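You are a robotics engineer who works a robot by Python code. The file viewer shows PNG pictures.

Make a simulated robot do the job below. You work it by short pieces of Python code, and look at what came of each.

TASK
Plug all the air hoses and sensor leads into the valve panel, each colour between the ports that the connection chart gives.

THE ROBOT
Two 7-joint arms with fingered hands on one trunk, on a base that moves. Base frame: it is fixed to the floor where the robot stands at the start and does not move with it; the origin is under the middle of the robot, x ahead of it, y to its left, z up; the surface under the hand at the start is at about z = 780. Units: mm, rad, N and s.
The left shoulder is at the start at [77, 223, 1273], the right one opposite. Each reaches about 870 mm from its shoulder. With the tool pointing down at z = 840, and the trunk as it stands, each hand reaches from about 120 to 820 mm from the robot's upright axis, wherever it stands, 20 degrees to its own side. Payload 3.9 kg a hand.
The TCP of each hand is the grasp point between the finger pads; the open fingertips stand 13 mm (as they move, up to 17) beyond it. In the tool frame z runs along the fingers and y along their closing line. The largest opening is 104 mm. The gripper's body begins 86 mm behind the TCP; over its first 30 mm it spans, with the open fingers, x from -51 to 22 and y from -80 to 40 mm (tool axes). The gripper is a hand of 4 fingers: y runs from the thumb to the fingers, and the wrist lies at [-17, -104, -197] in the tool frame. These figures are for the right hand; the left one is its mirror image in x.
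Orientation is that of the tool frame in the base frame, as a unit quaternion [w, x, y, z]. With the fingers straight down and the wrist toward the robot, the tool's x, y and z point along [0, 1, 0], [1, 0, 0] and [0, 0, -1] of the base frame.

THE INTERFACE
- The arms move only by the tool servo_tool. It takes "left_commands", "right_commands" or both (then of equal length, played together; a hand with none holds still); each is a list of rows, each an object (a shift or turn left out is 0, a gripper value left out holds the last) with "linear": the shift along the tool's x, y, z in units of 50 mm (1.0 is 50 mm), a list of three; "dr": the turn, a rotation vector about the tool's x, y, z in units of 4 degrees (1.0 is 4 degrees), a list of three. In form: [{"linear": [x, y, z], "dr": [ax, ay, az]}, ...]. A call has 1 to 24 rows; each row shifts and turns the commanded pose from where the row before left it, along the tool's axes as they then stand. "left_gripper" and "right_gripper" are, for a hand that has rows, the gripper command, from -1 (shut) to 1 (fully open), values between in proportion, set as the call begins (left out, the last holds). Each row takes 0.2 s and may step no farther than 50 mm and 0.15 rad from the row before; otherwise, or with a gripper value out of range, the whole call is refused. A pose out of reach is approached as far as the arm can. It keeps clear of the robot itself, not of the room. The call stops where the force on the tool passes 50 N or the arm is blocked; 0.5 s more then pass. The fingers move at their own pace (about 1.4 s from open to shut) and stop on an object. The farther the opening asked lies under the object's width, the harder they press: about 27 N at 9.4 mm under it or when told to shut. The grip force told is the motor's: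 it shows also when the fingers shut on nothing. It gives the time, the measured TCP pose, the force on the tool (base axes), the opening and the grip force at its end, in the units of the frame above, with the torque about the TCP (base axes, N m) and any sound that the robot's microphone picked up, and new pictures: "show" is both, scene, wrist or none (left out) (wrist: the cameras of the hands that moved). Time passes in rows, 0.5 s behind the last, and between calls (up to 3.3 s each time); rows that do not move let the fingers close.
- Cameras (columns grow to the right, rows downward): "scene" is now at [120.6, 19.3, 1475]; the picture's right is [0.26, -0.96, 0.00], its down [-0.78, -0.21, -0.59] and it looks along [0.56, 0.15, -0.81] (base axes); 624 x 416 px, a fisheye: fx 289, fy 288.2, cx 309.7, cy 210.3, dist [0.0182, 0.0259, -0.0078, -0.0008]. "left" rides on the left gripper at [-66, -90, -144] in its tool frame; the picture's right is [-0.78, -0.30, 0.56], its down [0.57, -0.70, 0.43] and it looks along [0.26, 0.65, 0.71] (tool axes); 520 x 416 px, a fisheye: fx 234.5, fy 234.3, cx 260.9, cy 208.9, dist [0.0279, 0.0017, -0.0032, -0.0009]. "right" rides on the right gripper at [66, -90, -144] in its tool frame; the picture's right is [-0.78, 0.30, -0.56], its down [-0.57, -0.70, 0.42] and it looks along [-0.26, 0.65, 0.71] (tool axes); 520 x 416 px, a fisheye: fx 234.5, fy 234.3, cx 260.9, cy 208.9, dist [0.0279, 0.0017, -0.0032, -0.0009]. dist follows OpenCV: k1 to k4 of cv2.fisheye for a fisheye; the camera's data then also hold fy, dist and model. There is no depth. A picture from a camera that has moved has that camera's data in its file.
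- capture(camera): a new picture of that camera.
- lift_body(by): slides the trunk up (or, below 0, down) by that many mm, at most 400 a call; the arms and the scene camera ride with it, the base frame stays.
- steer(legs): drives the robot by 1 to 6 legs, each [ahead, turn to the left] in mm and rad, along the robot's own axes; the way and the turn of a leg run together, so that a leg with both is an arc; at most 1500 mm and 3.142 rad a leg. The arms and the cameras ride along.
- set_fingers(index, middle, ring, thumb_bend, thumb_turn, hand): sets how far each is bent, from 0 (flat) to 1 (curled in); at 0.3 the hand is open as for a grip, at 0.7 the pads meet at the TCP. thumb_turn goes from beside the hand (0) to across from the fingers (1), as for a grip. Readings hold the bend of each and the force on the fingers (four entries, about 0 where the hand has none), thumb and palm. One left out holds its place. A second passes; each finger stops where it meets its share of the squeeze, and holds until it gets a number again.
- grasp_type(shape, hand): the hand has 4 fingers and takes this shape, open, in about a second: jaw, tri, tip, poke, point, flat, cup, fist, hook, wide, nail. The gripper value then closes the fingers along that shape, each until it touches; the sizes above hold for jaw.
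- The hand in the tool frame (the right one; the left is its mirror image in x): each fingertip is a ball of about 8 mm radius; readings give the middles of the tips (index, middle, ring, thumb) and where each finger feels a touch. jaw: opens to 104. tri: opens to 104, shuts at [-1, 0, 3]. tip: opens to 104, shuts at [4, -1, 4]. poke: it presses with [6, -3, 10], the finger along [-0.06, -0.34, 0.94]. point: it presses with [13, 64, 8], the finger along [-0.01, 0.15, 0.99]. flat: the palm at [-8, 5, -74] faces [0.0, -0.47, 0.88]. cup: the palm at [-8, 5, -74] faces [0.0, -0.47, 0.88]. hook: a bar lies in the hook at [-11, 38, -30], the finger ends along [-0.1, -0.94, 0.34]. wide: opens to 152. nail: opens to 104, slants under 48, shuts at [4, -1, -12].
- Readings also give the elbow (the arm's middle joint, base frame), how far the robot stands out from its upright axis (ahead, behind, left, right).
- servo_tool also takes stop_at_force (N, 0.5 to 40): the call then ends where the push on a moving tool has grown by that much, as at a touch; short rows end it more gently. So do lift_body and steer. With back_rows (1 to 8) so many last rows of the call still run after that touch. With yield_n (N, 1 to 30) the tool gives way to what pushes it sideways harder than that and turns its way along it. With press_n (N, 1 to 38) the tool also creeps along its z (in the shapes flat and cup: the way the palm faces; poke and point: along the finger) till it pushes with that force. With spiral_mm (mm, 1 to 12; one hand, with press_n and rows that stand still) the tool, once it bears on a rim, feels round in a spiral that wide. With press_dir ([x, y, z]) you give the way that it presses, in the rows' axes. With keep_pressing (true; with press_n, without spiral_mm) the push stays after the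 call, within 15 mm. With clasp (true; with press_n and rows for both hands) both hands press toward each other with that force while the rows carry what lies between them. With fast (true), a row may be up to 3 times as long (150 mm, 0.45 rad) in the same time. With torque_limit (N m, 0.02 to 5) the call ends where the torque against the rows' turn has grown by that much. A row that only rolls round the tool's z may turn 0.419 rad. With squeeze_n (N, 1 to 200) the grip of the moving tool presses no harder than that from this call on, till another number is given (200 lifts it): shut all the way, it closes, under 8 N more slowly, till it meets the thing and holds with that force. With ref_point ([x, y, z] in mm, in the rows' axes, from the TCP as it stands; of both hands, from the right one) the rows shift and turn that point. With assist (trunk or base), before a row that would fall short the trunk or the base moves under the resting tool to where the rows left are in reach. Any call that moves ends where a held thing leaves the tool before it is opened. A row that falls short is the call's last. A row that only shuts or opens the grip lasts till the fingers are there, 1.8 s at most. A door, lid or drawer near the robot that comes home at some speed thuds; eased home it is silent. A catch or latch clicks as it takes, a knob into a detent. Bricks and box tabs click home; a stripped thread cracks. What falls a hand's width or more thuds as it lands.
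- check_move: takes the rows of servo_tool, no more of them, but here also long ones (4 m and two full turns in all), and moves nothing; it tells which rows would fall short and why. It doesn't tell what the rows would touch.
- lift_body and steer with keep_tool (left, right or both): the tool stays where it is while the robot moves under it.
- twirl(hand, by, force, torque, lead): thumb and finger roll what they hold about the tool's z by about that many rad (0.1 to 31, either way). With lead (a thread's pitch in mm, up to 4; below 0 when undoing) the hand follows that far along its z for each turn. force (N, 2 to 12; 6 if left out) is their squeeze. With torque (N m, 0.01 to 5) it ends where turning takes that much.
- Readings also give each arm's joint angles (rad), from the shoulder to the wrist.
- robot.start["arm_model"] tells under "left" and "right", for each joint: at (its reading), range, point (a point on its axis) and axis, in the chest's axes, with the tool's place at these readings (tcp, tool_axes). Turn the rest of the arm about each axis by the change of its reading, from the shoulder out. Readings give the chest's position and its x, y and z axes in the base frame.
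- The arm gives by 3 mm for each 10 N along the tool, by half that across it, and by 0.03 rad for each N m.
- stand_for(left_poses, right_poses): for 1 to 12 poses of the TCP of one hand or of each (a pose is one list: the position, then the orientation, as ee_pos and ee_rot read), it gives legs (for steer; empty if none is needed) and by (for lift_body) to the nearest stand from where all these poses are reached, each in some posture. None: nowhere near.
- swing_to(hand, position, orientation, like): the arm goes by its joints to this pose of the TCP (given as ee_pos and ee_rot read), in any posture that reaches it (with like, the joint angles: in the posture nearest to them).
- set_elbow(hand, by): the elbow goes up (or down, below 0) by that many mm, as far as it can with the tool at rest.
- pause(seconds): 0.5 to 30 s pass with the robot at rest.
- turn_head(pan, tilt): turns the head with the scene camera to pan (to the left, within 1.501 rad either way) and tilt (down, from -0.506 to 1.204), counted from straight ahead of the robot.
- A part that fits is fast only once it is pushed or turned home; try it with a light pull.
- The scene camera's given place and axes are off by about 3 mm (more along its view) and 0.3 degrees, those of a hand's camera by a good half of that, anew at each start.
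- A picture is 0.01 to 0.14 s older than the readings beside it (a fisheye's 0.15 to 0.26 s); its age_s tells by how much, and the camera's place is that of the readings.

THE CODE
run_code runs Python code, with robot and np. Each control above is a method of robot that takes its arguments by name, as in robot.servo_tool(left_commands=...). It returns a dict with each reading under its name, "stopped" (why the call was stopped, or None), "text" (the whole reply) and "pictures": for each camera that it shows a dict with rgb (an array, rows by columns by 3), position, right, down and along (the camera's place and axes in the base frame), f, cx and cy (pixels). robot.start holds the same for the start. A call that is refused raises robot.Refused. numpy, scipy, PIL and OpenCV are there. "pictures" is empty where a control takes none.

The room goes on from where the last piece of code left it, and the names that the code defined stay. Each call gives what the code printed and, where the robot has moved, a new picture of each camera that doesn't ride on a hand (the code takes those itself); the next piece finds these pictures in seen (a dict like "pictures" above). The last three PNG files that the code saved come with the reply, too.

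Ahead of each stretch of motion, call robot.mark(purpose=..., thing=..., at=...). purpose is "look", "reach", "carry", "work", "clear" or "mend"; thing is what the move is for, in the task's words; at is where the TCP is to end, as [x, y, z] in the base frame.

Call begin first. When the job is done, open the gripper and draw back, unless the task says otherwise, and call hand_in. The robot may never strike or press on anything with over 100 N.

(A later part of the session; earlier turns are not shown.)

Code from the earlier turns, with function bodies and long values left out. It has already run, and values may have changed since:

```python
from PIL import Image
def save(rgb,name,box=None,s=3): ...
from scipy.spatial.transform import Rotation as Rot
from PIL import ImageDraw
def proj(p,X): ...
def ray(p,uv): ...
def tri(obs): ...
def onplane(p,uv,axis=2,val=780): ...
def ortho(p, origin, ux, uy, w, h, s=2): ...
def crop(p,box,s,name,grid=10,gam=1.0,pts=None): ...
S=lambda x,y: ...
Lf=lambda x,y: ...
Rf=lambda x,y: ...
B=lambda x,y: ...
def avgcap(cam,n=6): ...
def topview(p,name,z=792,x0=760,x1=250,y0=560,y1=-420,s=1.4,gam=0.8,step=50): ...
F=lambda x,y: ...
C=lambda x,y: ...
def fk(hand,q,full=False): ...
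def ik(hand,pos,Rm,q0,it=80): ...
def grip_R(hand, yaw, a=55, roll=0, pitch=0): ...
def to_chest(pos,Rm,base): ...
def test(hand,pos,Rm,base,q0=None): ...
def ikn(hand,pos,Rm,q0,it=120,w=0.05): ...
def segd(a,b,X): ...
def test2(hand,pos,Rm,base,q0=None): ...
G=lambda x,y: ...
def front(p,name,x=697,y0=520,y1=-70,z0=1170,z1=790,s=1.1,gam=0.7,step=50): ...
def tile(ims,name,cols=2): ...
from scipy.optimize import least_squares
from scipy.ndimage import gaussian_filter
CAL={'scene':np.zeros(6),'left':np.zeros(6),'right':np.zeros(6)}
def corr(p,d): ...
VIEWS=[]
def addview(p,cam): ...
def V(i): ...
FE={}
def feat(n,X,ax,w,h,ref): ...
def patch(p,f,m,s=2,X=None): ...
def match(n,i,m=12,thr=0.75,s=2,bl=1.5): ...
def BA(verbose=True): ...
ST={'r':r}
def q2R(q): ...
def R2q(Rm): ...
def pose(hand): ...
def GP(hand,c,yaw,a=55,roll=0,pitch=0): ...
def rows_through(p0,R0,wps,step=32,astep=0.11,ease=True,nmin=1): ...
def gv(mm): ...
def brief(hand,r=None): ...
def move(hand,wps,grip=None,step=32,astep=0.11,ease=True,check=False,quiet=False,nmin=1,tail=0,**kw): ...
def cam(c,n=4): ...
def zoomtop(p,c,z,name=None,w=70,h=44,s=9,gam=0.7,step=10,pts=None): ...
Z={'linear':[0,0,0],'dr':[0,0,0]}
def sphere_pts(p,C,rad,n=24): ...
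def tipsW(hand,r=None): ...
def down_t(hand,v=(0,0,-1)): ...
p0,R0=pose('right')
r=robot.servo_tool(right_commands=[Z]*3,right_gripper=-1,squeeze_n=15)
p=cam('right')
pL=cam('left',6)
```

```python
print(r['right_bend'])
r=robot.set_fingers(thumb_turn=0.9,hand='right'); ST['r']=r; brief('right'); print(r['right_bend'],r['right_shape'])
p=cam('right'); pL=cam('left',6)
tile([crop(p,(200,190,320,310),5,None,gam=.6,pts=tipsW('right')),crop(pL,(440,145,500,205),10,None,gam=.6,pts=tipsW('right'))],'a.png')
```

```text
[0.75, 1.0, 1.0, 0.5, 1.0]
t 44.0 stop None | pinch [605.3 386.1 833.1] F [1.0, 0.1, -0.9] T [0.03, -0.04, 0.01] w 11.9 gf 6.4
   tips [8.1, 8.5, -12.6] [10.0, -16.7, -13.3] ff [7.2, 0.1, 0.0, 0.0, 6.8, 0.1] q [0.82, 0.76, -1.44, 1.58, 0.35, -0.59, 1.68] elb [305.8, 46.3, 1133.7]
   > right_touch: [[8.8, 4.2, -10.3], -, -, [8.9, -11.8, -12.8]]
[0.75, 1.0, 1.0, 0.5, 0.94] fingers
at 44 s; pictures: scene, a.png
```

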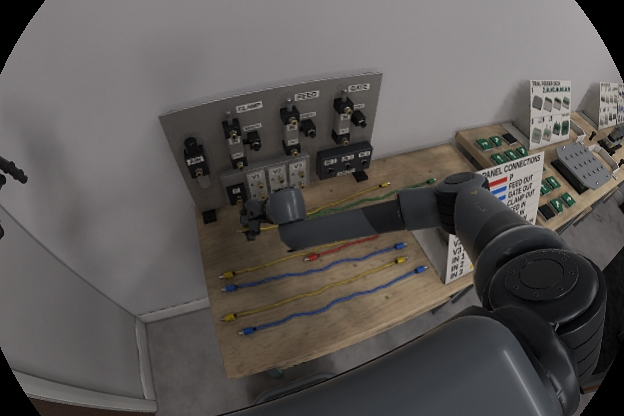

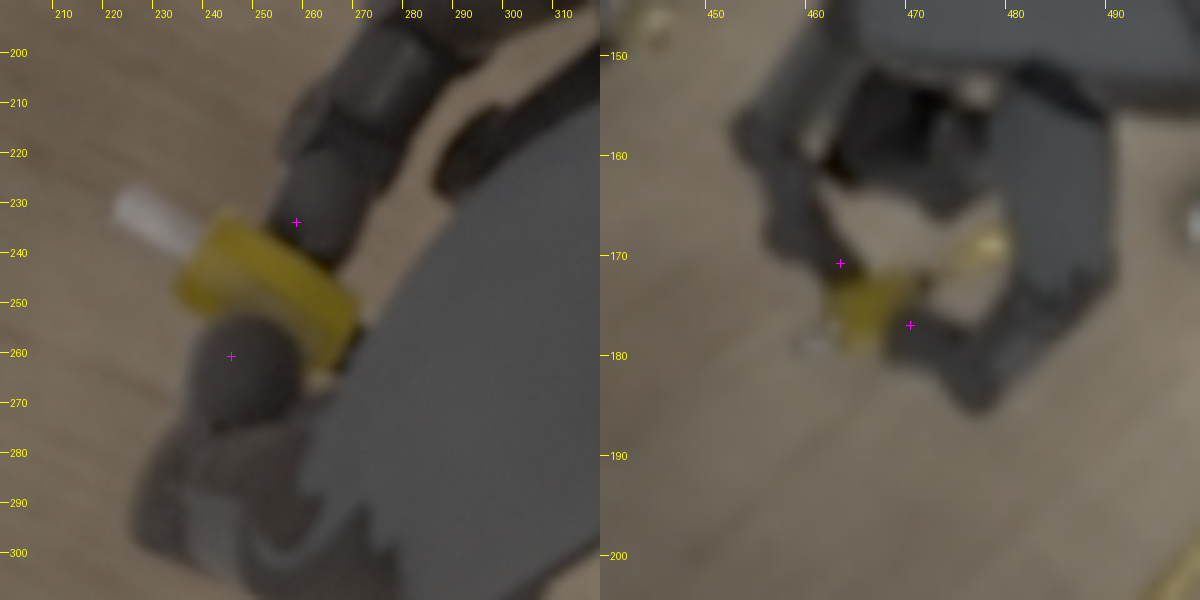

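```python
CAMT={'left':np.array([-66,-90,-144.]),'right':np.array([66,-90,-144.])}
Rdef=np.array([[0,1,0],[1,0,0],[0,0,-1.]]).T
pL0,RL0=pose('left'); pcl=robot.capture(camera='left')['pictures']['left']
def cam_at(hand,pc,p0,R0,p,Rm):
    D=Rm@R0.T; q=dict(pc); q['position']=p+D@(pc['position']-p0)
    for k in('right','down','along'): q[k]=D@pc[k]
    return q
for yaw,tilt,C in [(-55,15,[560,740,1000]),(-45,20,[560,740,1000]),(-45,25,[570,740,990])]:
    Rm=Rot.from_euler('ZY',[yaw,-tilt],degrees=True).as_matrix()@Rdef; p=np.array(C)-Rm@CAMT['left']
    q=cam_at('left',pcl,pL0,RL0,p,Rm)
    print(yaw,tilt,p.round(),'index',(p+Rm@np.array([-12,58,3])).round(),proj(q,np.array([[680,388,858],[680,200,843],[680,-5,868],[600,230,790],[400,490,790]])).round().tolist())
    move('left',[(p,Rm)],check=True)
```

```text
-55 15 [685. 676. 884.] index [708. 623. 896.] [[335.0, 96.0], [345.0, 65.0], [344.0, 36.0], [389.0, 77.0], [541.0, 124.0]]
15 every row is in reach
left fingertips at the last pose, as now bent (base frame): [[707.0, 624.0, 897.0], [685.0, 695.0, 929.0], [697.0, 711.0, 936.0], [651.0, 724.0, 869.0]]
-45 20 [701. 692. 895.] index [732. 644. 912.] [[382.0, 94.0], [395.0, 64.0], [395.0, 34.0], [438.0, 80.0], [585.0, 147.0]]
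15 every row is in reach
left fingertips at the last pose, as now bent (base frame): [[731.0, 645.0, 914.0], [695.0, 714.0, 939.0], [704.0, 732.0, 945.0], [661.0, 732.0, 875.0]]
-45 25 [717. 686. 898.] index [747. 639. 919.] [[397.0, 103.0], [409.0, 74.0], [408.0, 45.0], [453.0, 90.0], [601.0, 150.0]]
15 every row is in reach
left fingertips at the last pose, as now bent (base frame): [[746.0, 640.0, 921.0], [709.0, 710.0, 939.0], [717.0, 729.0, 945.0], [679.0, 725.0, 872.0]]
at 44 s; pictures: scene
```

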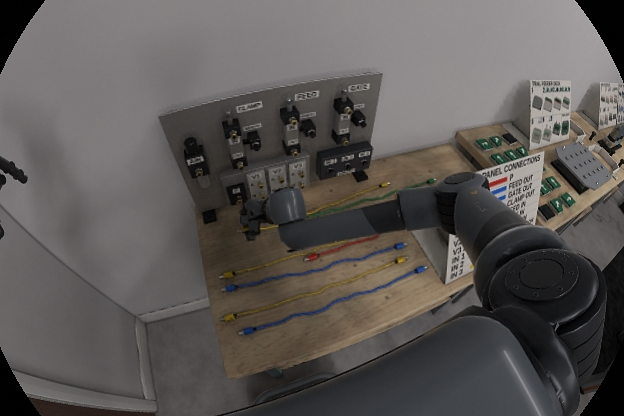

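```python
Rm=Rot.from_euler('ZY',[-66,-22],degrees=True).as_matrix()@Rdef; pO=np.array([565,725,990])-Rm@CAMT['left']
q=cam_at('left',pcl,pL0,RL0,pO,Rm)
print(pO.round(),(pO+Rm@np.array([-12,58,3])).round(),proj(q,np.array([[680,388,858],[680,200,843],[680,-5,868],[600,230,790],[400,490,790]])).round().tolist())
robot.mark(purpose='look',thing='ports of the valve panel, from the side',at=pO.round().tolist())
r=move('left',[(pO,Rm)])
pl3=avgcap('left',6); pL=corr(pl3,CAL['left']); p=cam('right')
crop(pL,(0,0,520,416),2.5,'a.png',grid=50,gam=.7)
u,v=proj(pL,tipsW('right')[0]).astype(int)
tile([crop(p,(205,210,295,290),7,None,gam=.6,pts=tipsW('right')),crop(pL,(u-25,v-20,u+30,v+25),12,None,gam=.6,pts=tipsW('right'),grid=5)],'b.png')
```

```text
[681. 626. 890.] [693. 571. 909.] [[315.0, 141.0], [324.0, 109.0], [321.0, 81.0], [367.0, 117.0], [526.0, 136.0]]
t 47.8 stop None | pinch [678.2 624.5 889. ] F [0.5, -0.1, -0.3] T [-0.02, 0.01, -0.02] w 98.2 gf 0.0
   tips [-12.3, 58.0, 3.2] [-0.4, -60.2, 1.2] ff [0.0, 0.0, 0.0, 0.0, 0.0, 0.0] q [0.59, 0.55, -0.21, 1.11, 1.56, -1.18, -1.23] elb [275.9, 771.3, 1087.1]
   > left joints allow a turn about the tool's z of: [0.524, -3.491]
   err [1.  0.6 2.2] [-0.1  0.1 -0. ]
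at 48 s; pictures: scene, a.png, b.png
```

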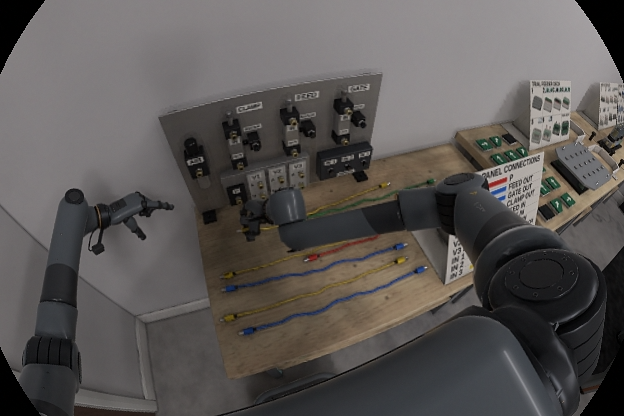

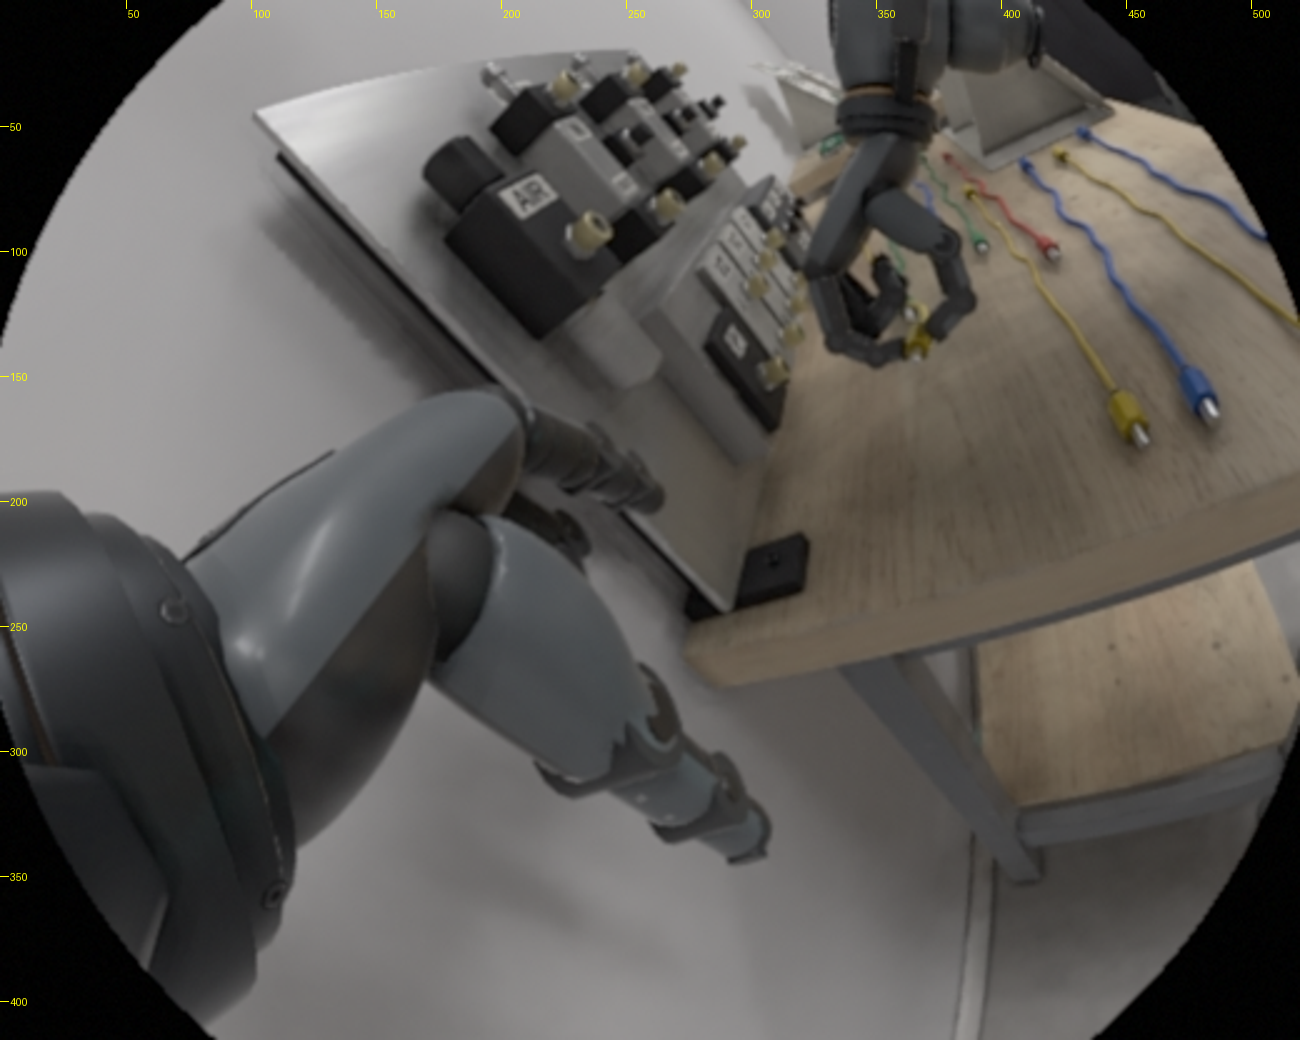

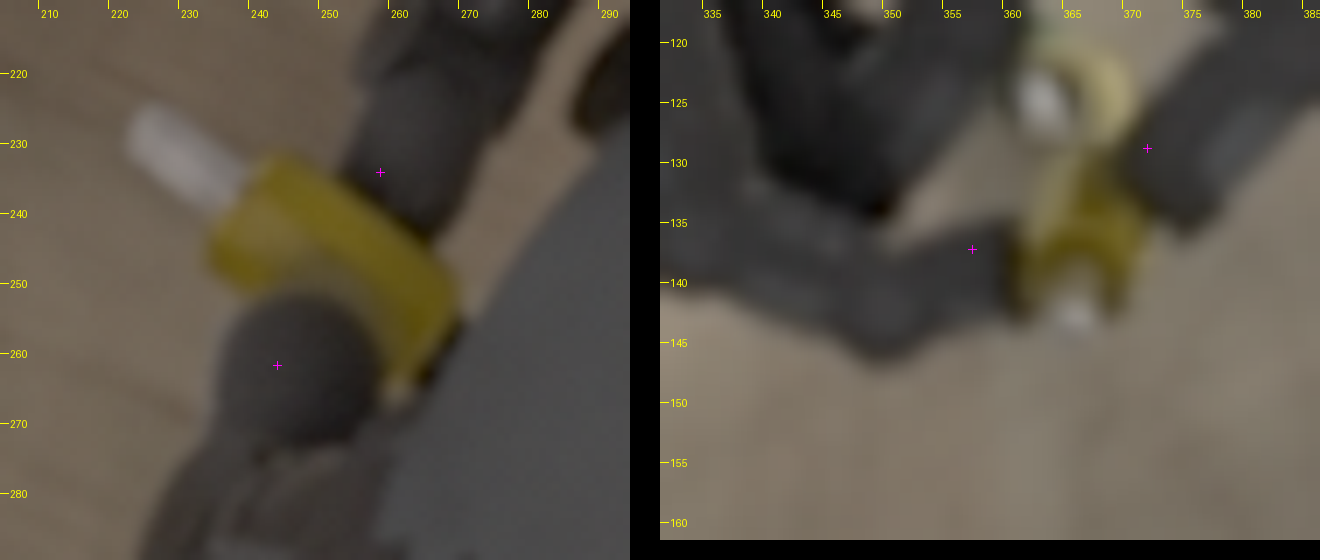

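```python
i=addview(pl3,'left')
for n in FE:
    if n in('AIRl','Pl','V1l','V2l','cOUTl','Y2L','B2L','R1L','G3L','B2R','Y3R','B3R','Y2R'): print(n,match(n,i,m=8,thr=0.7),end='; ')
print(); 
for n in FE:
    if i in FE[n]['obs']: print(n,(FE[n]['obs'][i]-proj(V(i),FE[n]['X'])).round(1),end='; ')
print(); BA(); print(np.degrees(VIEWS[i]['d'][:3]).round(2),VIEWS[i]['d'][3:].round(1))
def zoomfront(p,c,name=None,w=36,h=36,s=6,gam=0.6,step=5,mark=True,rad=None):
    y0=c[1]+w/2; z0=c[2]+h/2
    im=ortho(p,[c[0],y0,z0],[0,-1,0],[0,0,-1],w,h,s)
    im=Image.fromarray((255*(im/255.)**gam).astype(np.uint8)); d=ImageDraw.Draw(im)
    cx,cy=w*s/2,h*s/2
    if mark:
        d.line([cx-5,cy,cx+5,cy],fill=(255,0,255)); d.line([cx,cy-5,cx,cy+5],fill=(255,0,255))
        for k in range(-3,4): d.line([cx+k*5*s,0,cx+k*5*s,6],fill=(255,255,0)); d.line([0,cy+k*5*s,6,cy+k*5*s],fill=(255,255,0))
    if rad: d.ellipse([cx-rad*s,cy-rad*s,cx+rad*s,cy+rad*s],outline=(0,255,255))
    if name: im.save(name)
    return im
xf=lambda y:683+0.025*(y-200)
PORT={k:np.array([xf(y),y,z],float) for k,(y,z) in dict(AIR=(470,999),P=(387,856),V1A=(318,888),V1B=(318,842),V2A=(258,888),V2B=(258,842),V3A=(197,888),V3B=(197,842),
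 cOUT=(364,975),fOUT=(216,975),gOUT=(70,975),cIN=(364,1075),fIN=(216,1075),gIN=(70,1075),cS=(316,1027),fS=(168,1027),gS=(22,1027),IN1=(104,868),IN2=(48,868),IN3=(-7,868)).items()}
tile([zoomfront(V(k),PORT[n]) for n in ('AIR','P','V1A','V2A','V3B','cOUT') for k in (7,8,1,2,3,4)],'a.png',6)
```

```text
AIRl None; cOUTl 0.9031678; Pl 0.90686154; V1l None; V2l 0.7215458; G3L None; Y2L None; Y2R None; R1L None; B2L None; B2R None; Y3R None; B3R 0.70233804; 
cOUTl [0.1 1.4]; Pl [1.2 1.3]; V2l [0.6 0.8]; B3R [-0.5  0.4]; 
rms [(34, 0.14), (32, 0.15), (24, 0.15), (32, 0.14), (10, 0.2), (23, 0.2), (20, 0.13), (6, 0.18), (4, 0.34)]
scene [-0.33  0.1  -0.23] [1.  3.4 5.7]
left [ 0.16  0.04 -0.1 ] [ 0.6 -1.   1.3]
right [-0.18  0.09 -0.08] [ 1.3  0.8 -0. ]
[ 0.03 -0.01  0.01] [-0.3 -0.2 -0.2]
at 48 s; pictures: a.png
```

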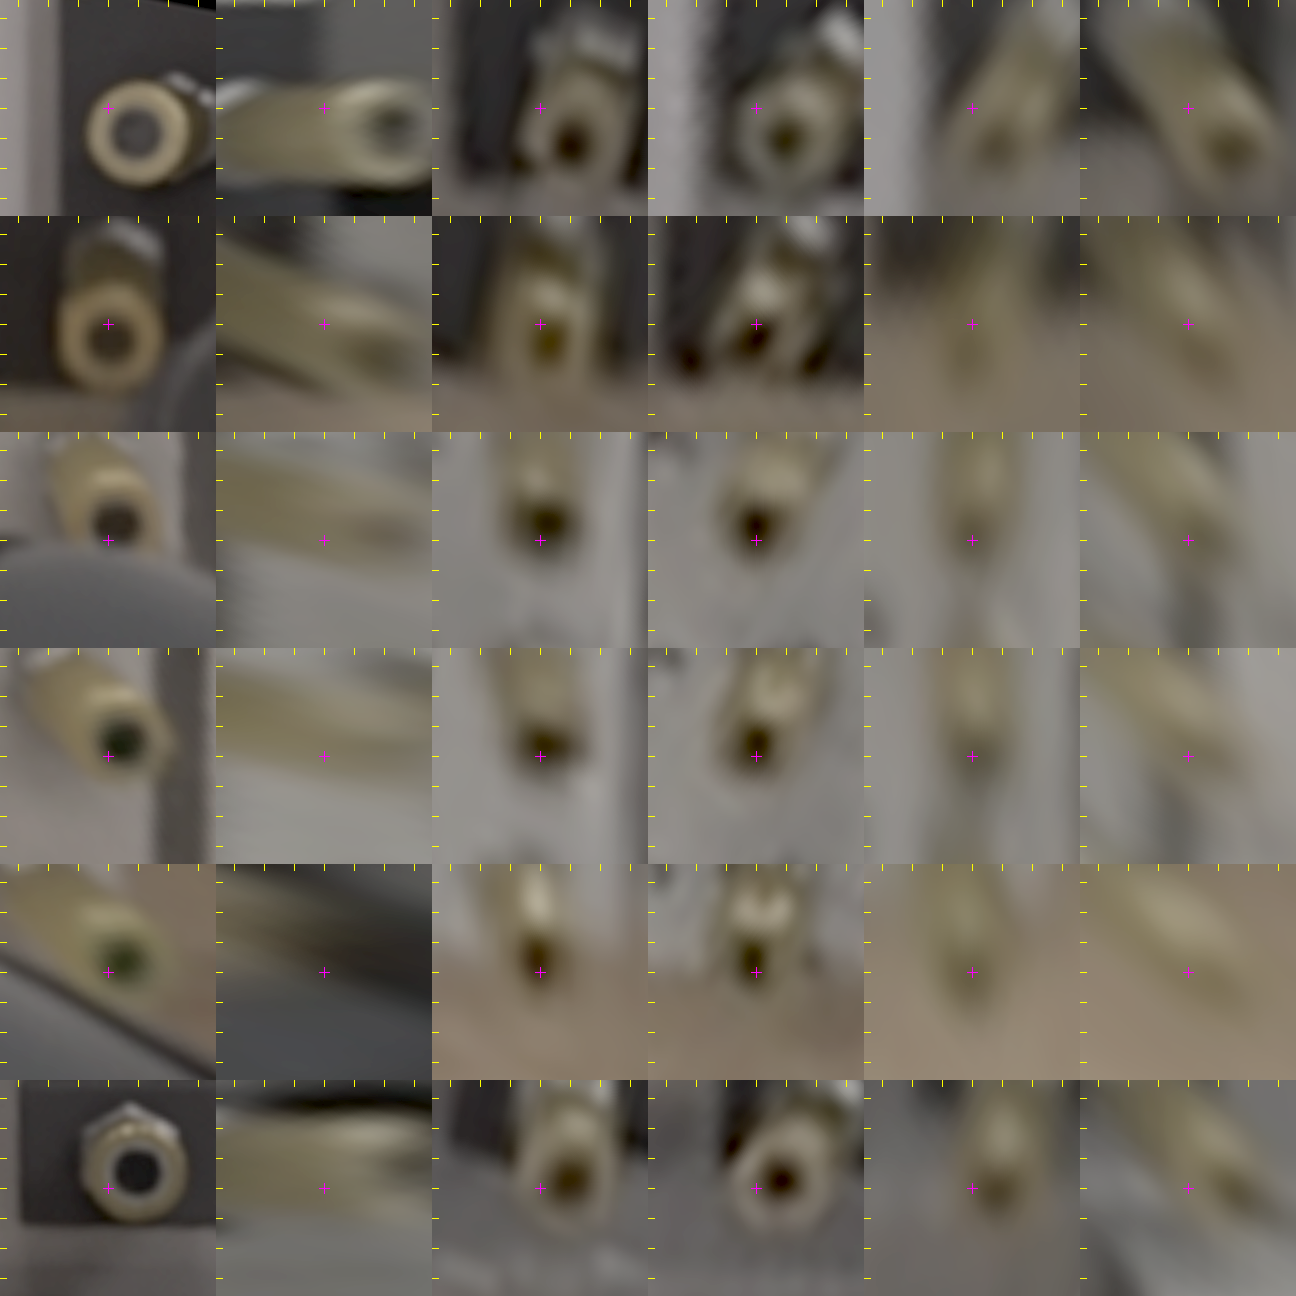

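```python
def ring_kernel(s,r0=4.0,r1=5.0,r2=8.0):
    n=int(r2*s)+1; yy,xx=np.mgrid[-n:n+1,-n:n+1]/s; rr=np.hypot(xx,yy)
    a=(rr<r0)*1.; b=((rr>r1)&(rr<r2))*1.; return b/b.sum()-a/a.sum()
from scipy.signal import fftconvolve
def find_hole(p,c,m=7,s=4,**kw):
    w=2*(m+10); im=ortho(p,[c[0],c[1]+w/2,c[2]+w/2],[0,-1,0],[0,0,-1],w,w,s).astype(float)
    g=im[...,0]*.5+im[...,1]*.5
    C=fftconvolve(g,ring_kernel(s,**kw),'same')/ (gaussian_filter(g,5*s)+5)
    a=10*s; Cc=C[a:-a,a:-a]; j,k=np.unravel_index(Cc.argmax(),Cc.shape)
    ok=0<j<Cc.shape[0]-1 and 0<k<Cc.shape[1]-1
    return np.array([c[0],c[1]+m-k/s,c[2]+m-j/s]),(Cc.max() if ok else 0)
AIRP=[k for k in PORT if k[-1]!='S' and not k.startswith('IN')]
for n in AIRP:
    PORT[n][0]-=1.5; FE[n]=dict(X=PORT[n].copy(),ax=0,w=20,h=20,ref=None,obs={})
def obs_ports(ks,m=7,thr=0.2,names=None):
    for n in names or AIRP:
        out=[]
        for k in ks:
            p=V(k); uv=proj(p,FE[n]['X']); H,W=p['rgb'].shape[:2]; FE[n]['obs'].pop(k,None)
            d=FE[n]['X']-p['position']; ca=d[0]/np.linalg.norm(d)
            if not(8<uv[0]<W-8 and 8<uv[1]<H-8) or ca<0.5 or np.hypot(uv[0]-p['cx'],uv[1]-p['cy'])>(262 if W==520 else 320): continue
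            X,sc=find_hole(p,FE[n]['X'],m)
            if sc>thr: FE[n]['obs'][k]=proj(p,X); out.append((k,round(sc,2),(X-FE[n]['X'])[1:].round(1).tolist()))
        print(n,FE[n]['X'].round(1),out)
obs_ports(range(9),m=9)
BA()
obs_ports(range(9),m=4)
BA()
for n in AIRP: print(n,FE[n]['X'].round(1))
```

```text
AIR [688.2 470.  999. ] [(0, np.float64(0.73), [-1.5, 6.2]), (1, np.float64(0.73), [-5.8, -4.8]), (2, np.float64(0.55), [3.5, 6.0]), (7, np.float64(0.93), [-5.5, -4.0])]
P [686.2 387.  856. ] [(1, np.float64(0.45), [-1.0, -1.2]), (2, np.float64(0.68), [-0.5, -1.2]), (7, np.float64(0.78), [-0.5, -1.2])]
V1A [684.4 318.  888. ] [(0, np.float64(0.49), [-0.2, 3.5]), (1, np.float64(0.69), [-1.0, 3.8]), (2, np.float64(0.71), [-0.5, 3.5]), (3, np.float64(0.27), [0.0, 3.2]), (7, np.float64(0.81), [-1.0, 4.0])]
V1B [684.4 318.  842. ] [(0, np.float64(0.4), [-0.2, 4.0]), (1, np.float64(0.44), [-0.5, 4.0]), (2, np.float64(0.61), [-0.2, 4.0])]
V2A [683. 258. 888.] [(0, np.float64(0.52), [0.5, 2.5]), (1, np.float64(0.63), [-0.5, 2.8]), (2, np.float64(0.67), [0.0, 3.0]), (3, np.float64(0.28), [-0.5, 2.2]), (7, np.float64(0.83), [-1.0, 3.8])]
V2B [683. 258. 842.] [(0, np.float64(0.45), [0.5, 2.8]), (1, np.float64(0.45), [-0.8, 4.0]), (2, np.float64(0.64), [0.0, 4.0])]
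V3A [681.4 197.  888. ] [(0, np.float64(0.6), [0.5, 3.5]), (1, np.float64(0.56), [0.2, 3.0]), (2, np.float64(0.84), [0.8, 3.8]), (7, np.float64(0.65), [-0.5, 3.8])]
V3B [681.4 197.  842. ] [(0, np.float64(0.46), [0.8, 2.5]), (1, np.float64(0.57), [0.8, 4.0]), (2, np.float64(0.58), [0.8, 3.8]), (7, np.float64(0.6), [-0.8, 3.5])]
cOUT [685.6 364.  975. ] [(0, np.float64(0.46), [-4.8, 2.0]), (1, np.float64(0.66), [-4.8, 2.8]), (2, np.float64(0.77), [-4.8, 2.5]), (3, np.float64(0.34), [-4.2, 1.5]), (7, np.float64(1.11), [-4.8, 3.2])]
fOUT [681.9 216.  975. ] [(0, np.float64(0.76), [-1.5, 1.8]), (1, np.float64(0.57), [-1.2, 3.0]), (2, np.float64(0.91), [-1.8, 2.8]), (3, np.float64(0.35), [-2.0, 1.2]), (7, np.float64(0.73), [-2.8, 3.2])]
gOUT [678.2  70.  975. ] [(0, np.float64(0.53), [0.0, 2.2]), (1, np.float64(0.52), [-0.2, 2.2]), (2, np.float64(1.1), [-0.5, 2.8]), (3, np.float64(0.3), [-1.2, 1.5])]
cIN [ 685.6  364.  1075. ] [(0, np.float64(0.76), [-4.8, 1.8]), (1, np.float64(0.83), [-4.8, 2.2]), (2, np.float64(1.06), [-5.2, 2.2]), (3, np.float64(0.56), [-4.2, 1.8]), (6, np.float64(0.42), [-4.5, 2.2])]
fIN [ 681.9  216.  1075. ] [(0, np.float64(0.79), [-1.5, 2.0]), (1, np.float64(0.73), [-1.5, 1.8]), (2, np.float64(1.01), [-2.0, 2.5]), (3, np.float64(0.62), [-1.8, 1.8]), (6, np.float64(0.35), [-1.5, 2.0])]
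gIN [ 678.2   70.  1075. ] [(0, np.float64(0.86), [-0.2, 2.0]), (3, np.float64(0.56), [-0.5, 1.8]), (5, np.float64(0.4), [0.2, 1.2])]
rms [(47, 0.38), (45, 0.14), (37, 0.56), (40, 0.14), (10, 0.2), (24, 0.2), (22, 0.13), (14, 0.13), (4, 0.33)]
scene [-0.34  0.1  -0.23] [1.1 3.4 5.7]
left [ 0.14  0.06 -0.09] [ 0.7 -1.3  1.4]
right [-0.17  0.08 -0.08] [ 1.4  1.  -0. ]
AIR [688.4 464.6 995. ] [(0, np.float64(0.56), [1.8, -2.5]), (1, np.float64(0.73), [-0.5, -0.8]), (2, np.float64(0.54), [-0.8, -0.2]), (3, np.float64(0.28), [0.0, -1.0]), (4, np.float64(0.38), [-0.8, -1.2]), (7, np.float64(0.93), [0.0, 0.0])]
P [686.  386.4 854.6] [(0, np.float64(0.21), [-1.2, -1.2]), (1, np.float64(0.45), [-0.5, 0.2]), (2, np.float64(0.68), [0.0, 0.0]), (7, np.float64(0.78), [0.0, 0.0])]
V1A [683.5 317.2 892.4] [(0, np.float64(0.49), [0.0, 0.0]), (1, np.float64(0.69), [0.0, 0.2]), (2, np.float64(0.71), [-0.2, -0.2]), (3, np.float64(0.27), [0.5, 0.2]), (7, np.float64(0.81), [0.0, 0.0])]
V1B [684.  317.4 846.3] [(0, np.float64(0.4), [0.0, 0.0]), (1, np.float64(0.44), [0.0, 0.0]), (2, np.float64(0.61), [0.0, 0.0])]
V2A [681.7 257.7 892.3] [(0, np.float64(0.52), [0.2, -0.5]), (1, np.float64(0.63), [0.0, -0.2]), (2, np.float64(0.67), [0.0, -0.5]), (3, np.float64(0.28), [-0.2, 0.0]), (7, np.float64(0.83), [0.0, 0.0])]
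V2B [681.2 257.5 847.4] [(0, np.float64(0.45), [0.2, -0.8]), (1, np.float64(0.45), [0.0, 0.2]), (2, np.float64(0.64), [0.0, 0.2])]
V3A [680.4 197.4 892.2] [(0, np.float64(0.6), [-0.2, 0.2]), (1, np.float64(0.56), [0.0, -0.5]), (2, np.float64(0.84), [0.0, 0.2]), (7, np.float64(0.64), [0.0, 0.0])]
V3B [680.2 197.4 846.5] [(0, np.float64(0.46), [-0.2, -0.8]), (1, np.float64(0.57), [0.5, 0.8]), (2, np.float64(0.58), [0.0, 0.2]), (7, np.float64(0.59), [-0.2, 0.0])]
cOUT [684.6 359.2 978.2] [(0, np.float64(0.46), [-0.5, -0.5]), (1, np.float64(0.66), [0.0, 0.2]), (2, np.float64(0.77), [-0.5, -0.2]), (3, np.float64(0.34), [0.0, -0.5]), (7, np.float64(1.1), [0.0, 0.0])]
fOUT [680.7 214.2 978.3] [(0, np.float64(0.76), [-0.2, -0.5]), (1, np.float64(0.57), [0.8, 0.5]), (2, np.float64(0.91), [-0.2, 0.2]), (3, np.float64(0.35), [0.0, -0.5]), (7, np.float64(0.73), [0.0, 0.0])]
gOUT [677.2  69.7 978.1] [(0, np.float64(0.53), [0.0, 0.0]), (1, np.float64(0.51), [0.2, 0.0]), (2, np.float64(1.1), [-0.2, 0.2]), (3, np.float64(0.29), [-0.2, -0.2])]
cIN [ 685.9  359.3 1076.6] [(0, np.float64(0.76), [0.0, -0.2]), (1, np.float64(0.83), [-0.2, 0.2]), (2, np.float64(1.06), [-0.5, 0.2]), (3, np.float64(0.56), [0.2, -0.2]), (4, np.float64(0.34), [-0.8, 0.0]), (6, np.float64(0.42), [0.0, 0.0])]
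fIN [ 681.8  214.2 1076.9] [(0, np.float64(0.79), [0.0, 0.0]), (1, np.float64(0.73), [0.0, -0.2]), (2, np.float64(1.02), [-0.2, 0.2]), (3, np.float64(0.62), [-0.2, -0.2]), (6, np.float64(0.35), [0.0, 0.0])]
gIN [ 677.8   69.6 1077. ] [(0, np.float64(0.86), [0.0, 0.2]), (1, np.float64(0.66), [0.0, 0.2]), (3, np.float64(0.56), [0.2, 0.0]), (5, np.float64(0.4), [0.0, -0.2])]
rms [(48, 0.14), (46, 0.14), (37, 0.14), (41, 0.14), (12, 0.19), (24, 0.2), (22, 0.13), (14, 0.12), (4, 0.33)]
scene [-0.33  0.08 -0.23] [1.1 3.5 5.7]
left [ 0.13  0.05 -0.09] [ 0.6 -1.4  1.4]
right [-0.18  0.08 -0.09] [1.4 0.9 0. ]
AIR [687.6 464.3 995. ]
P [687.  386.4 853.8]
V1A [683.5 317.4 892.5]
V1B [683.8 317.6 846.6]
V2A [681.7 257.8 892.3]
V2B [680.9 257.6 847.9]
V3A [680.5 197.5 892.3]
V3B [680.2 197.6 846.7]
cOUT [684.7 359.2 978.2]
fOUT [680.8 214.3 978.3]
gOUT [677.2  69.8 978.3]
cIN [ 685.5  359.3 1077.1]
fIN [ 681.8  214.3 1077. ]
gIN [ 677.9   69.8 1077.1]
at 48 s; pictures: none, as the robot has not moved
```

```python
for n in AIRP: PORT[n]=FE[n]['X'].copy()
PORT['V2B'][[0,2]]=[681.8,846.7]
HEAD=-1.5; AX=np.array([np.cos(np.radians(HEAD)),np.sin(np.radians(HEAD)),0]); LAT=np.array([-AX[1],AX[0],0]); UP=np.array([0,0,1.])
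def touches(hand,r=None):
    r=r or ST['r']; t=r.get(hand+'_touch')
    return None if t is None else [None if (a is None or len(a)!=3) else np.array(a,float) for a in t]
def plug_pts(c,d,Lp=12.5,rb=7.4,rp=3.8):
    u=np.cross(d,[0,0,1.]); u/=np.linalg.norm(u); v=np.cross(d,u); t=np.linspace(0,2*np.pi,25)[:,None]
    ring=lambda s,r_:c+s*d+r_*(np.cos(t)*u+np.sin(t)*v)
    return [ring(-12,rb),ring(12,rb),ring(12+Lp,rp),np.array([c-20*d,c+(12+Lp)*d])]
def ring_at(C,d,r_):
    u=np.cross(d,[0,0,1.]); u/=np.linalg.norm(u); v=np.cross(d,u); t=np.linspace(0,2*np.pi,25)[:,None]
    return C+r_*(np.cos(t)*u+np.sin(t)*v)
def view(p,X,half,size=620,gam=.6,lines=(),lines2=(),pts=None,grid=None):
    u,v=np.round(proj(p,X)).astype(int); box=(u-half,v-half,u+half,v+half); s=size/(2*half)
    im=crop(p,box,s,None,grid=grid or (5 if half<=30 else 10 if half<80 else 20),gam=gam,pts=pts); d=ImageDraw.Draw(im)
    for ls,col in ((lines,(0,255,255)),(lines2,(255,0,255))):
        for l in ls:
            uv=(proj(p,np.array(l))-np.array(box[:2])+.5)*s; d.line([tuple(a) for a in uv],fill=col)
    return im
HOLD={}
def fit_plug(hand,obs,c0=None,d0=None,sc=1.5,sd=0.25):
    # obs: (cam,s,uv,sigma); priors c0,d0 in tool frame
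    p0,R0=pose(hand); t=touches(hand)
    if c0 is None: c0=(t[0]+t[3])/2
    def res(x):
        c=x[:3]; d=x[3:]/np.linalg.norm(x[3:]); out=[(c-c0)/sc,(d-d0)/sd,[(np.linalg.norm(x[3:])-1)*10]]
        out[0]=((c-c0)-d*((c-c0)@d)*0.8)/sc
        for p,s,uv,sg in obs: out.append((proj(p,p0+R0@(c+s*d))-np.array(uv))/sg)
        return np.concatenate(out)
    q=least_squares(res,np.r_[c0,d0]); c=q.x[:3]; d=q.x[3:]/np.linalg.norm(q.x[3:])
    HOLD[hand]=(c,d); dw=R0@d
    print('c_tool',c.round(1),'d_tool',d.round(3),'a %.1f kappa %.1f'%(np.degrees(np.arccos(d[2])),np.degrees(np.arctan2(-d[1],abs(d[0])))),'| world c',(p0+R0@c).round(1),'yaw %.1f pitch-up %.1f'%(np.degrees(np.arctan2(dw[1],dw[0])),np.degrees(np.arcsin(dw[2]))),'res',q.fun.round(1).tolist())
def plugW(hand): p0,R0=pose(hand); c,d=HOLD[hand]; return p0+R0@c,R0@d
pL=corr(pl3,CAL['left']); print(touches('right'))
fit_plug('right',[(p,24.5,(224.2,227.3),.4),(p,12,(239.3,238.7),.5),(p,-12,(264.5,257.5),.7),(pL,24.5,(366.2,143),.6)],d0=np.array([.9,.2,.37]))
c,d=plugW('right')
tile([view(p,c,42,lines=plug_pts(c,d)),view(pL,c,22,lines=plug_pts(c,d)),view(pL,PORT['P'],22,lines=[ring_at(PORT[k],AX,8.5) for k in AIRP]),view(pL,PORT['AIR'],22,lines=[ring_at(PORT[k],AX,8.5) for k in AIRP])],'a.png')
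```

```text
[array([  9.7,   4.2, -11.3]), None, None, array([ 10.1, -11.2, -12.9])]
c_tool [  8.6  -4.  -10.9] d_tool [0.921 0.24  0.306] a 72.2 kappa -14.6 | world c [603.  389.8 833.3] yaw 77.8 pitch-up 3.0 res [-0.4, -0.2, 0.9, 0.1, 0.2, -0.3, 0.0, 0.4, 1.8, -2.4, -1.1, 1.3, 0.5, -4.6, -0.6]
at 48 s; pictures: a.png
```

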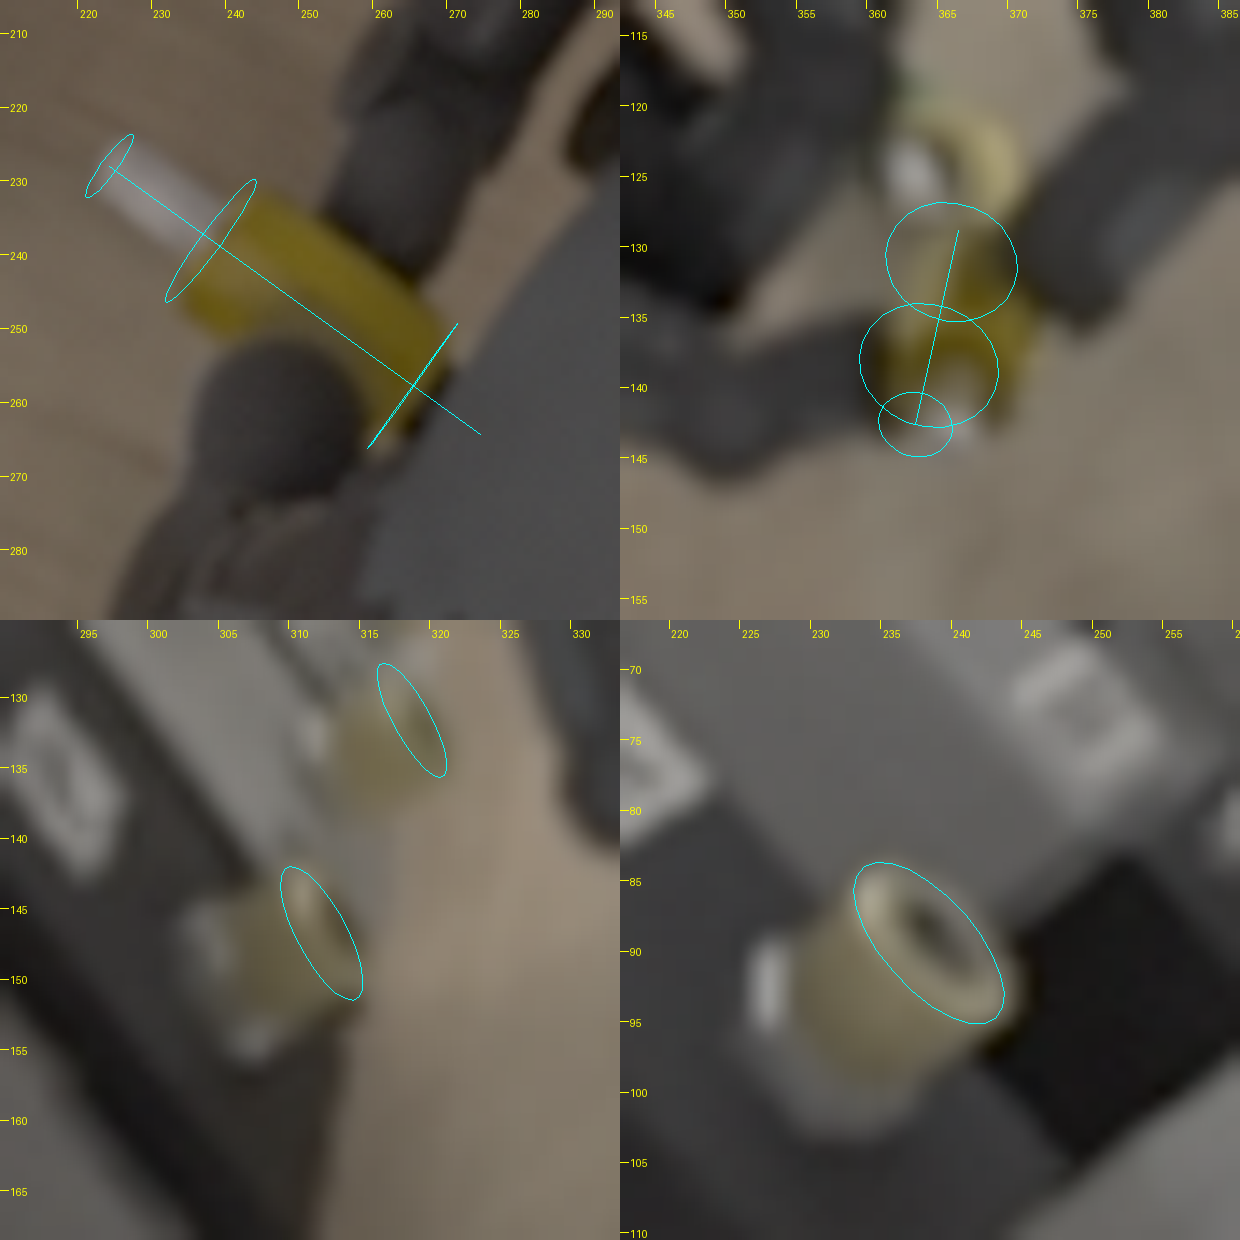

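```python
pr4=avgcap('right',6); p=corr(pr4,CAL['right'])
rings=[ring_at(PORT[k],AX,8.5) for k in AIRP]
tile([view(p,PORT['P'],25,lines=rings),view(p,PORT['V2A'],25,lines=rings),view(p,PORT['cOUT'],25,lines=rings),view(p,FE['Y2L']['X'],35,pts=[FE['Y2L']['X']],lines=plug_pts(np.array([511,474.5,789]),np.array([.03,1,0]))),
 view(pL,FE['Y2L']['X'],20,lines=plug_pts(np.array([511,474.5,789]),np.array([.03,1,0]))),view(pL,FE['R1L']['X'],20,lines=plug_pts(np.array([482,243,789]),np.array([.02,1,0])))],'a.png',3)
print(pose('right')[0], pr4['position'], pose('right')[1].T@(pr4['position']-pose('right')[0]))
```

```text
[606.5 386.1 819.8] [524.6 389.5 980.8] [  64.77425943  -88.52997397 -143.55106766]
at 48 s; pictures: a.png
```

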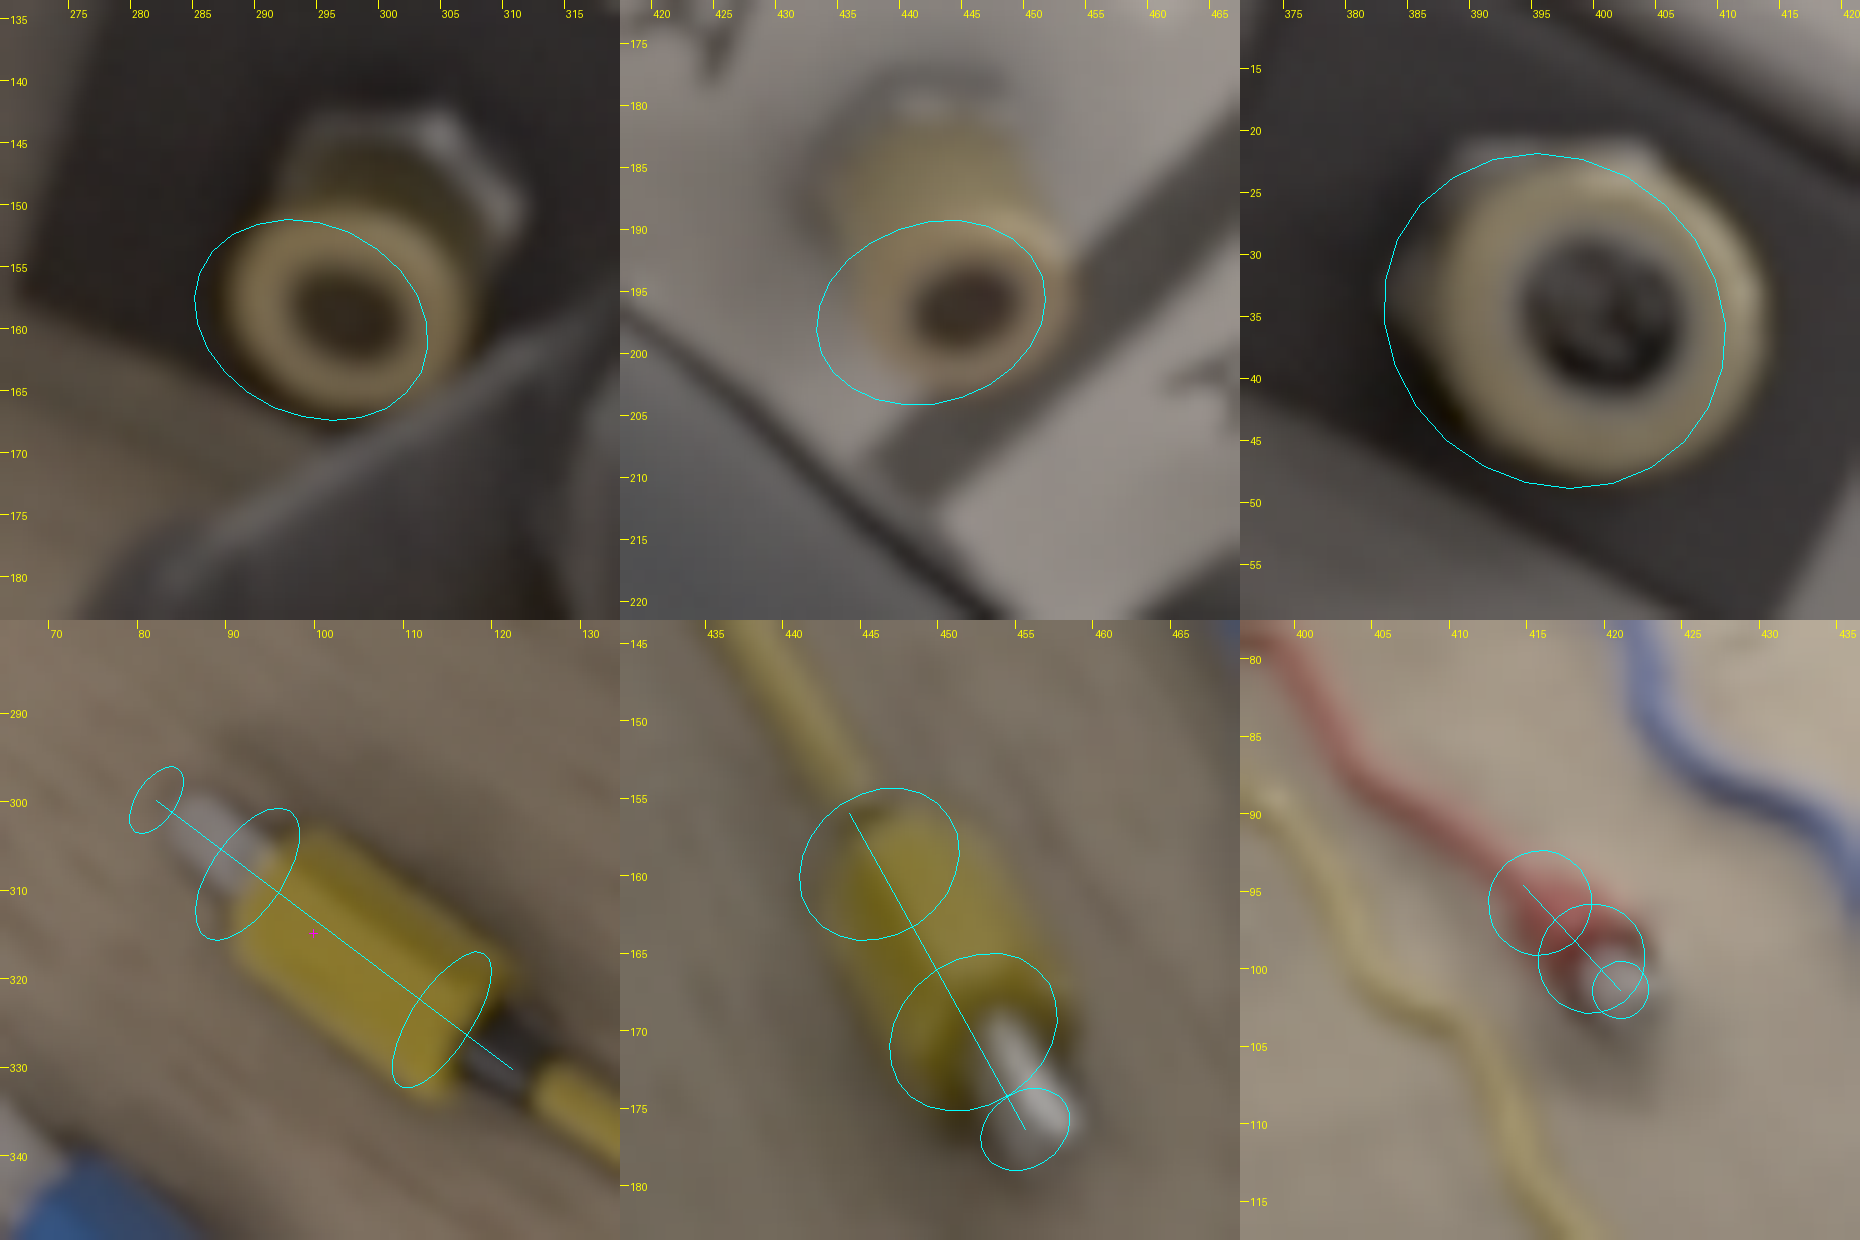

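```python
import inspect
SV=np.array([.003]*3+[1.2]*3)
def BA(verbose=True):
    names=[n for n in FE if len(FE[n]['obs'])>=2]; cams=list(CAL)
    x0=np.r_[np.concatenate([CAL[c] for c in cams]),np.concatenate([v['d'] for v in VIEWS]),np.concatenate([FE[n]['X'] for n in names])]
    nv=len(VIEWS)
    byv=[[(k,FE[n]['obs'][i]) for k,n in enumerate(names) if i in FE[n]['obs']] for i in range(nv)]
    sc=np.array([[.005]*3+[3]*3,[.003]*3+[1.7]*3,[.003]*3+[1.7]*3]); sv=np.array([SV if v['cam']!='scene' else SV*.4 for v in VIEWS])
    def res(x,raw=False):
        c=x[:18].reshape(3,6); d=x[18:18+6*nv].reshape(nv,6); X=x[18+6*nv:].reshape(-1,3); out=[]
        for i,v in enumerate(VIEWS):
            if not byv[i]: out.append(np.zeros(0)); continue
            p=corr(v['p'],c[cams.index(v['cam'])]+d[i])
            e=(proj(p,X[[k for k,_ in byv[i]]])-np.array([u for _,u in byv[i]])).ravel()/0.25
            out.append(e if raw else np.sign(e)*np.sqrt(2*(np.sqrt(1+e*e)-1)))
        if raw: return out
        return np.concatenate(out+[(c/sc).ravel(),(d/sv).ravel()])
    xs=np.r_[sc.ravel(),sv.ravel(),np.ones(3*len(names))]
    q=least_squares(res,x0,x_scale=xs,max_nfev=30); x=q.x
    for k,c in enumerate(cams): CAL[c]=x[6*k:6*k+6]
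    for i,v in enumerate(VIEWS): v['d']=x[18+6*i:24+6*i]
    for k,n in enumerate(names): FE[n]['X']=x[18+6*nv+3*k:21+6*nv+3*k]
    if verbose:
        print('rms',[(len(e)//2,round(float(0.25*np.sqrt(np.mean(e**2))),2)) if len(e) else None for e in res(x,True)])
        for c in cams: print(c,np.degrees(CAL[c][:3]).round(2),CAL[c][3:].round(1))
def obs_ports(ks,m=7,thr=0.2,names=None,pr=False,camin=0.5):
    for n in names or AIRP:
        out=[]
        for k in ks:
            p=V(k); uv=proj(p,FE[n]['X']); H,W=p['rgb'].shape[:2]; FE[n]['obs'].pop(k,None)
            d=FE[n]['X']-p['position']; ca=d[0]/np.linalg.norm(d)
            if not(8<uv[0]<W-8 and 8<uv[1]<H-8) or ca<camin or np.hypot(uv[0]-p['cx'],uv[1]-p['cy'])>(258 if W==520 else 320): continue
            X,sc=find_hole(p,FE[n]['X'],m)
            if sc>thr: FE[n]['obs'][k]=proj(p,X); out.append((k,round(float(sc),2),(X-FE[n]['X'])[1:].round(1).tolist()))
        if pr and out: print(n,out)
i=addview(pr4,'right')
obs_ports([i],m=6,thr=.4,pr=True); obs_ports([8],m=6,thr=.2,pr=True,camin=.25)
for n in ('Pl','V1l','V2l','V3l','cOUTl','AIRl','IN1l'): print(n,match(n,i,m=6,thr=0.8),end='; ')
# same plugs on the table, picked by pin tip, tie the side view to the rest
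feat('Y2tip',(512,499,790),2,10,10,None); FE['Y2tip']['obs']={7:proj(V(7),[512.2,498.8,790]),8:np.array([457.2,175.6]),9:np.array([84.8,301.3])}
for k in range(9): VIEWS[k]['d']=VIEWS[k]['d']*1.0
BA()
for v in VIEWS: print(v['cam'],np.degrees(v['d'][:3]).round(2),v['d'][3:].round(1))
print(FE['Y2tip']['X'].round(1),[FE[k]['X'][2].round(1) for k in ('k1','k2','k3','k4')])
for n in AIRP: print(n,FE[n]['X'].round(1),end=' ')
```

```text
P [(9, 0.91, [-2.2, 2.0])]
V1A [(9, 0.92, [-2.0, 1.8])]
V2A [(9, 0.78, [-1.5, 2.0])]
cOUT [(9, 1.11, [-2.0, 1.5])]
AIR [(8, 0.61, [-1.0, 0.5])]
V1B [(8, 0.21, [-3.0, -2.8])]
cOUT [(8, 0.26, [-1.8, 0.0])]
cIN [(8, 0.49, [-3.8, 2.0])]
Pl 0.9599035; V1l 0.8028093; V2l 0.8072103; V3l None; cOUTl None; AIRl None; IN1l None; rms [(48, 0.15), (46, 0.13), (37, 0.14), (41, 0.13), (12, 0.2), (24, 0.2), (22, 0.13), (15, 0.08), (9, 0.19), (8, 0.13)]
scene [-0.33  0.02 -0.28] [1.5 2.9 5.6]
left [ 0.13 -0.   -0.04] [-0.  -1.1  1.2]
right [-0.09 -0.02 -0.09] [ 0.7  0.7 -0.3]
scene [-0.   -0.01 -0.02] [-0.1  0.1 -0.2]
scene [-0.02  0.01 -0.02] [ 0.  -0.1 -0.1]
scene [0.   0.   0.02] [0.1 0.1 0.4]
left [-0.11 -0.04 -0.11] [ 1.2 -0.6  0.5]
left [ 0.05  0.04 -0.04] [-0.5  0.3 -0.9]
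right [-0.01  0.08 -0.  ] [ 1.  -0.2  0.5]
right [0.02 0.03 0.01] [ 0.9  0.5 -0.5]
right [ 0.01 -0.07 -0.21] [ 0.4  0.4 -0.5]
left [ 0.18 -0.01  0.11] [-0.7 -0.2  1. ]
right [-0.1  -0.06  0.12] [-2.  -0.3  0.3]
[511.4 499.  789.9] [np.float64(781.0), np.float64(780.4), np.float64(782.6), np.float64(781.7)]
AIR [687.2 465.2 995.7] P [686.1 387.1 855.3] V1A [683.2 318.2 893.4] V1B [684.  318.6 846.5] V2A [681.6 258.7 893.1] V2B [680.8 258.6 848.5] V3A [680.6 198.4 893.1] V3B [680.3 198.5 847.5] cOUT [684.3 359.9 979. ] fOUT [680.7 215.2 979. ] gOUT [677.5  70.7 978.7] cIN [ 684.6  359.9 1078.4] fIN [ 681.5  215.1 1077.8] gIN [ 678.2   70.7 1077.4]
at 48 s; pictures: none, as the robot has not moved
```

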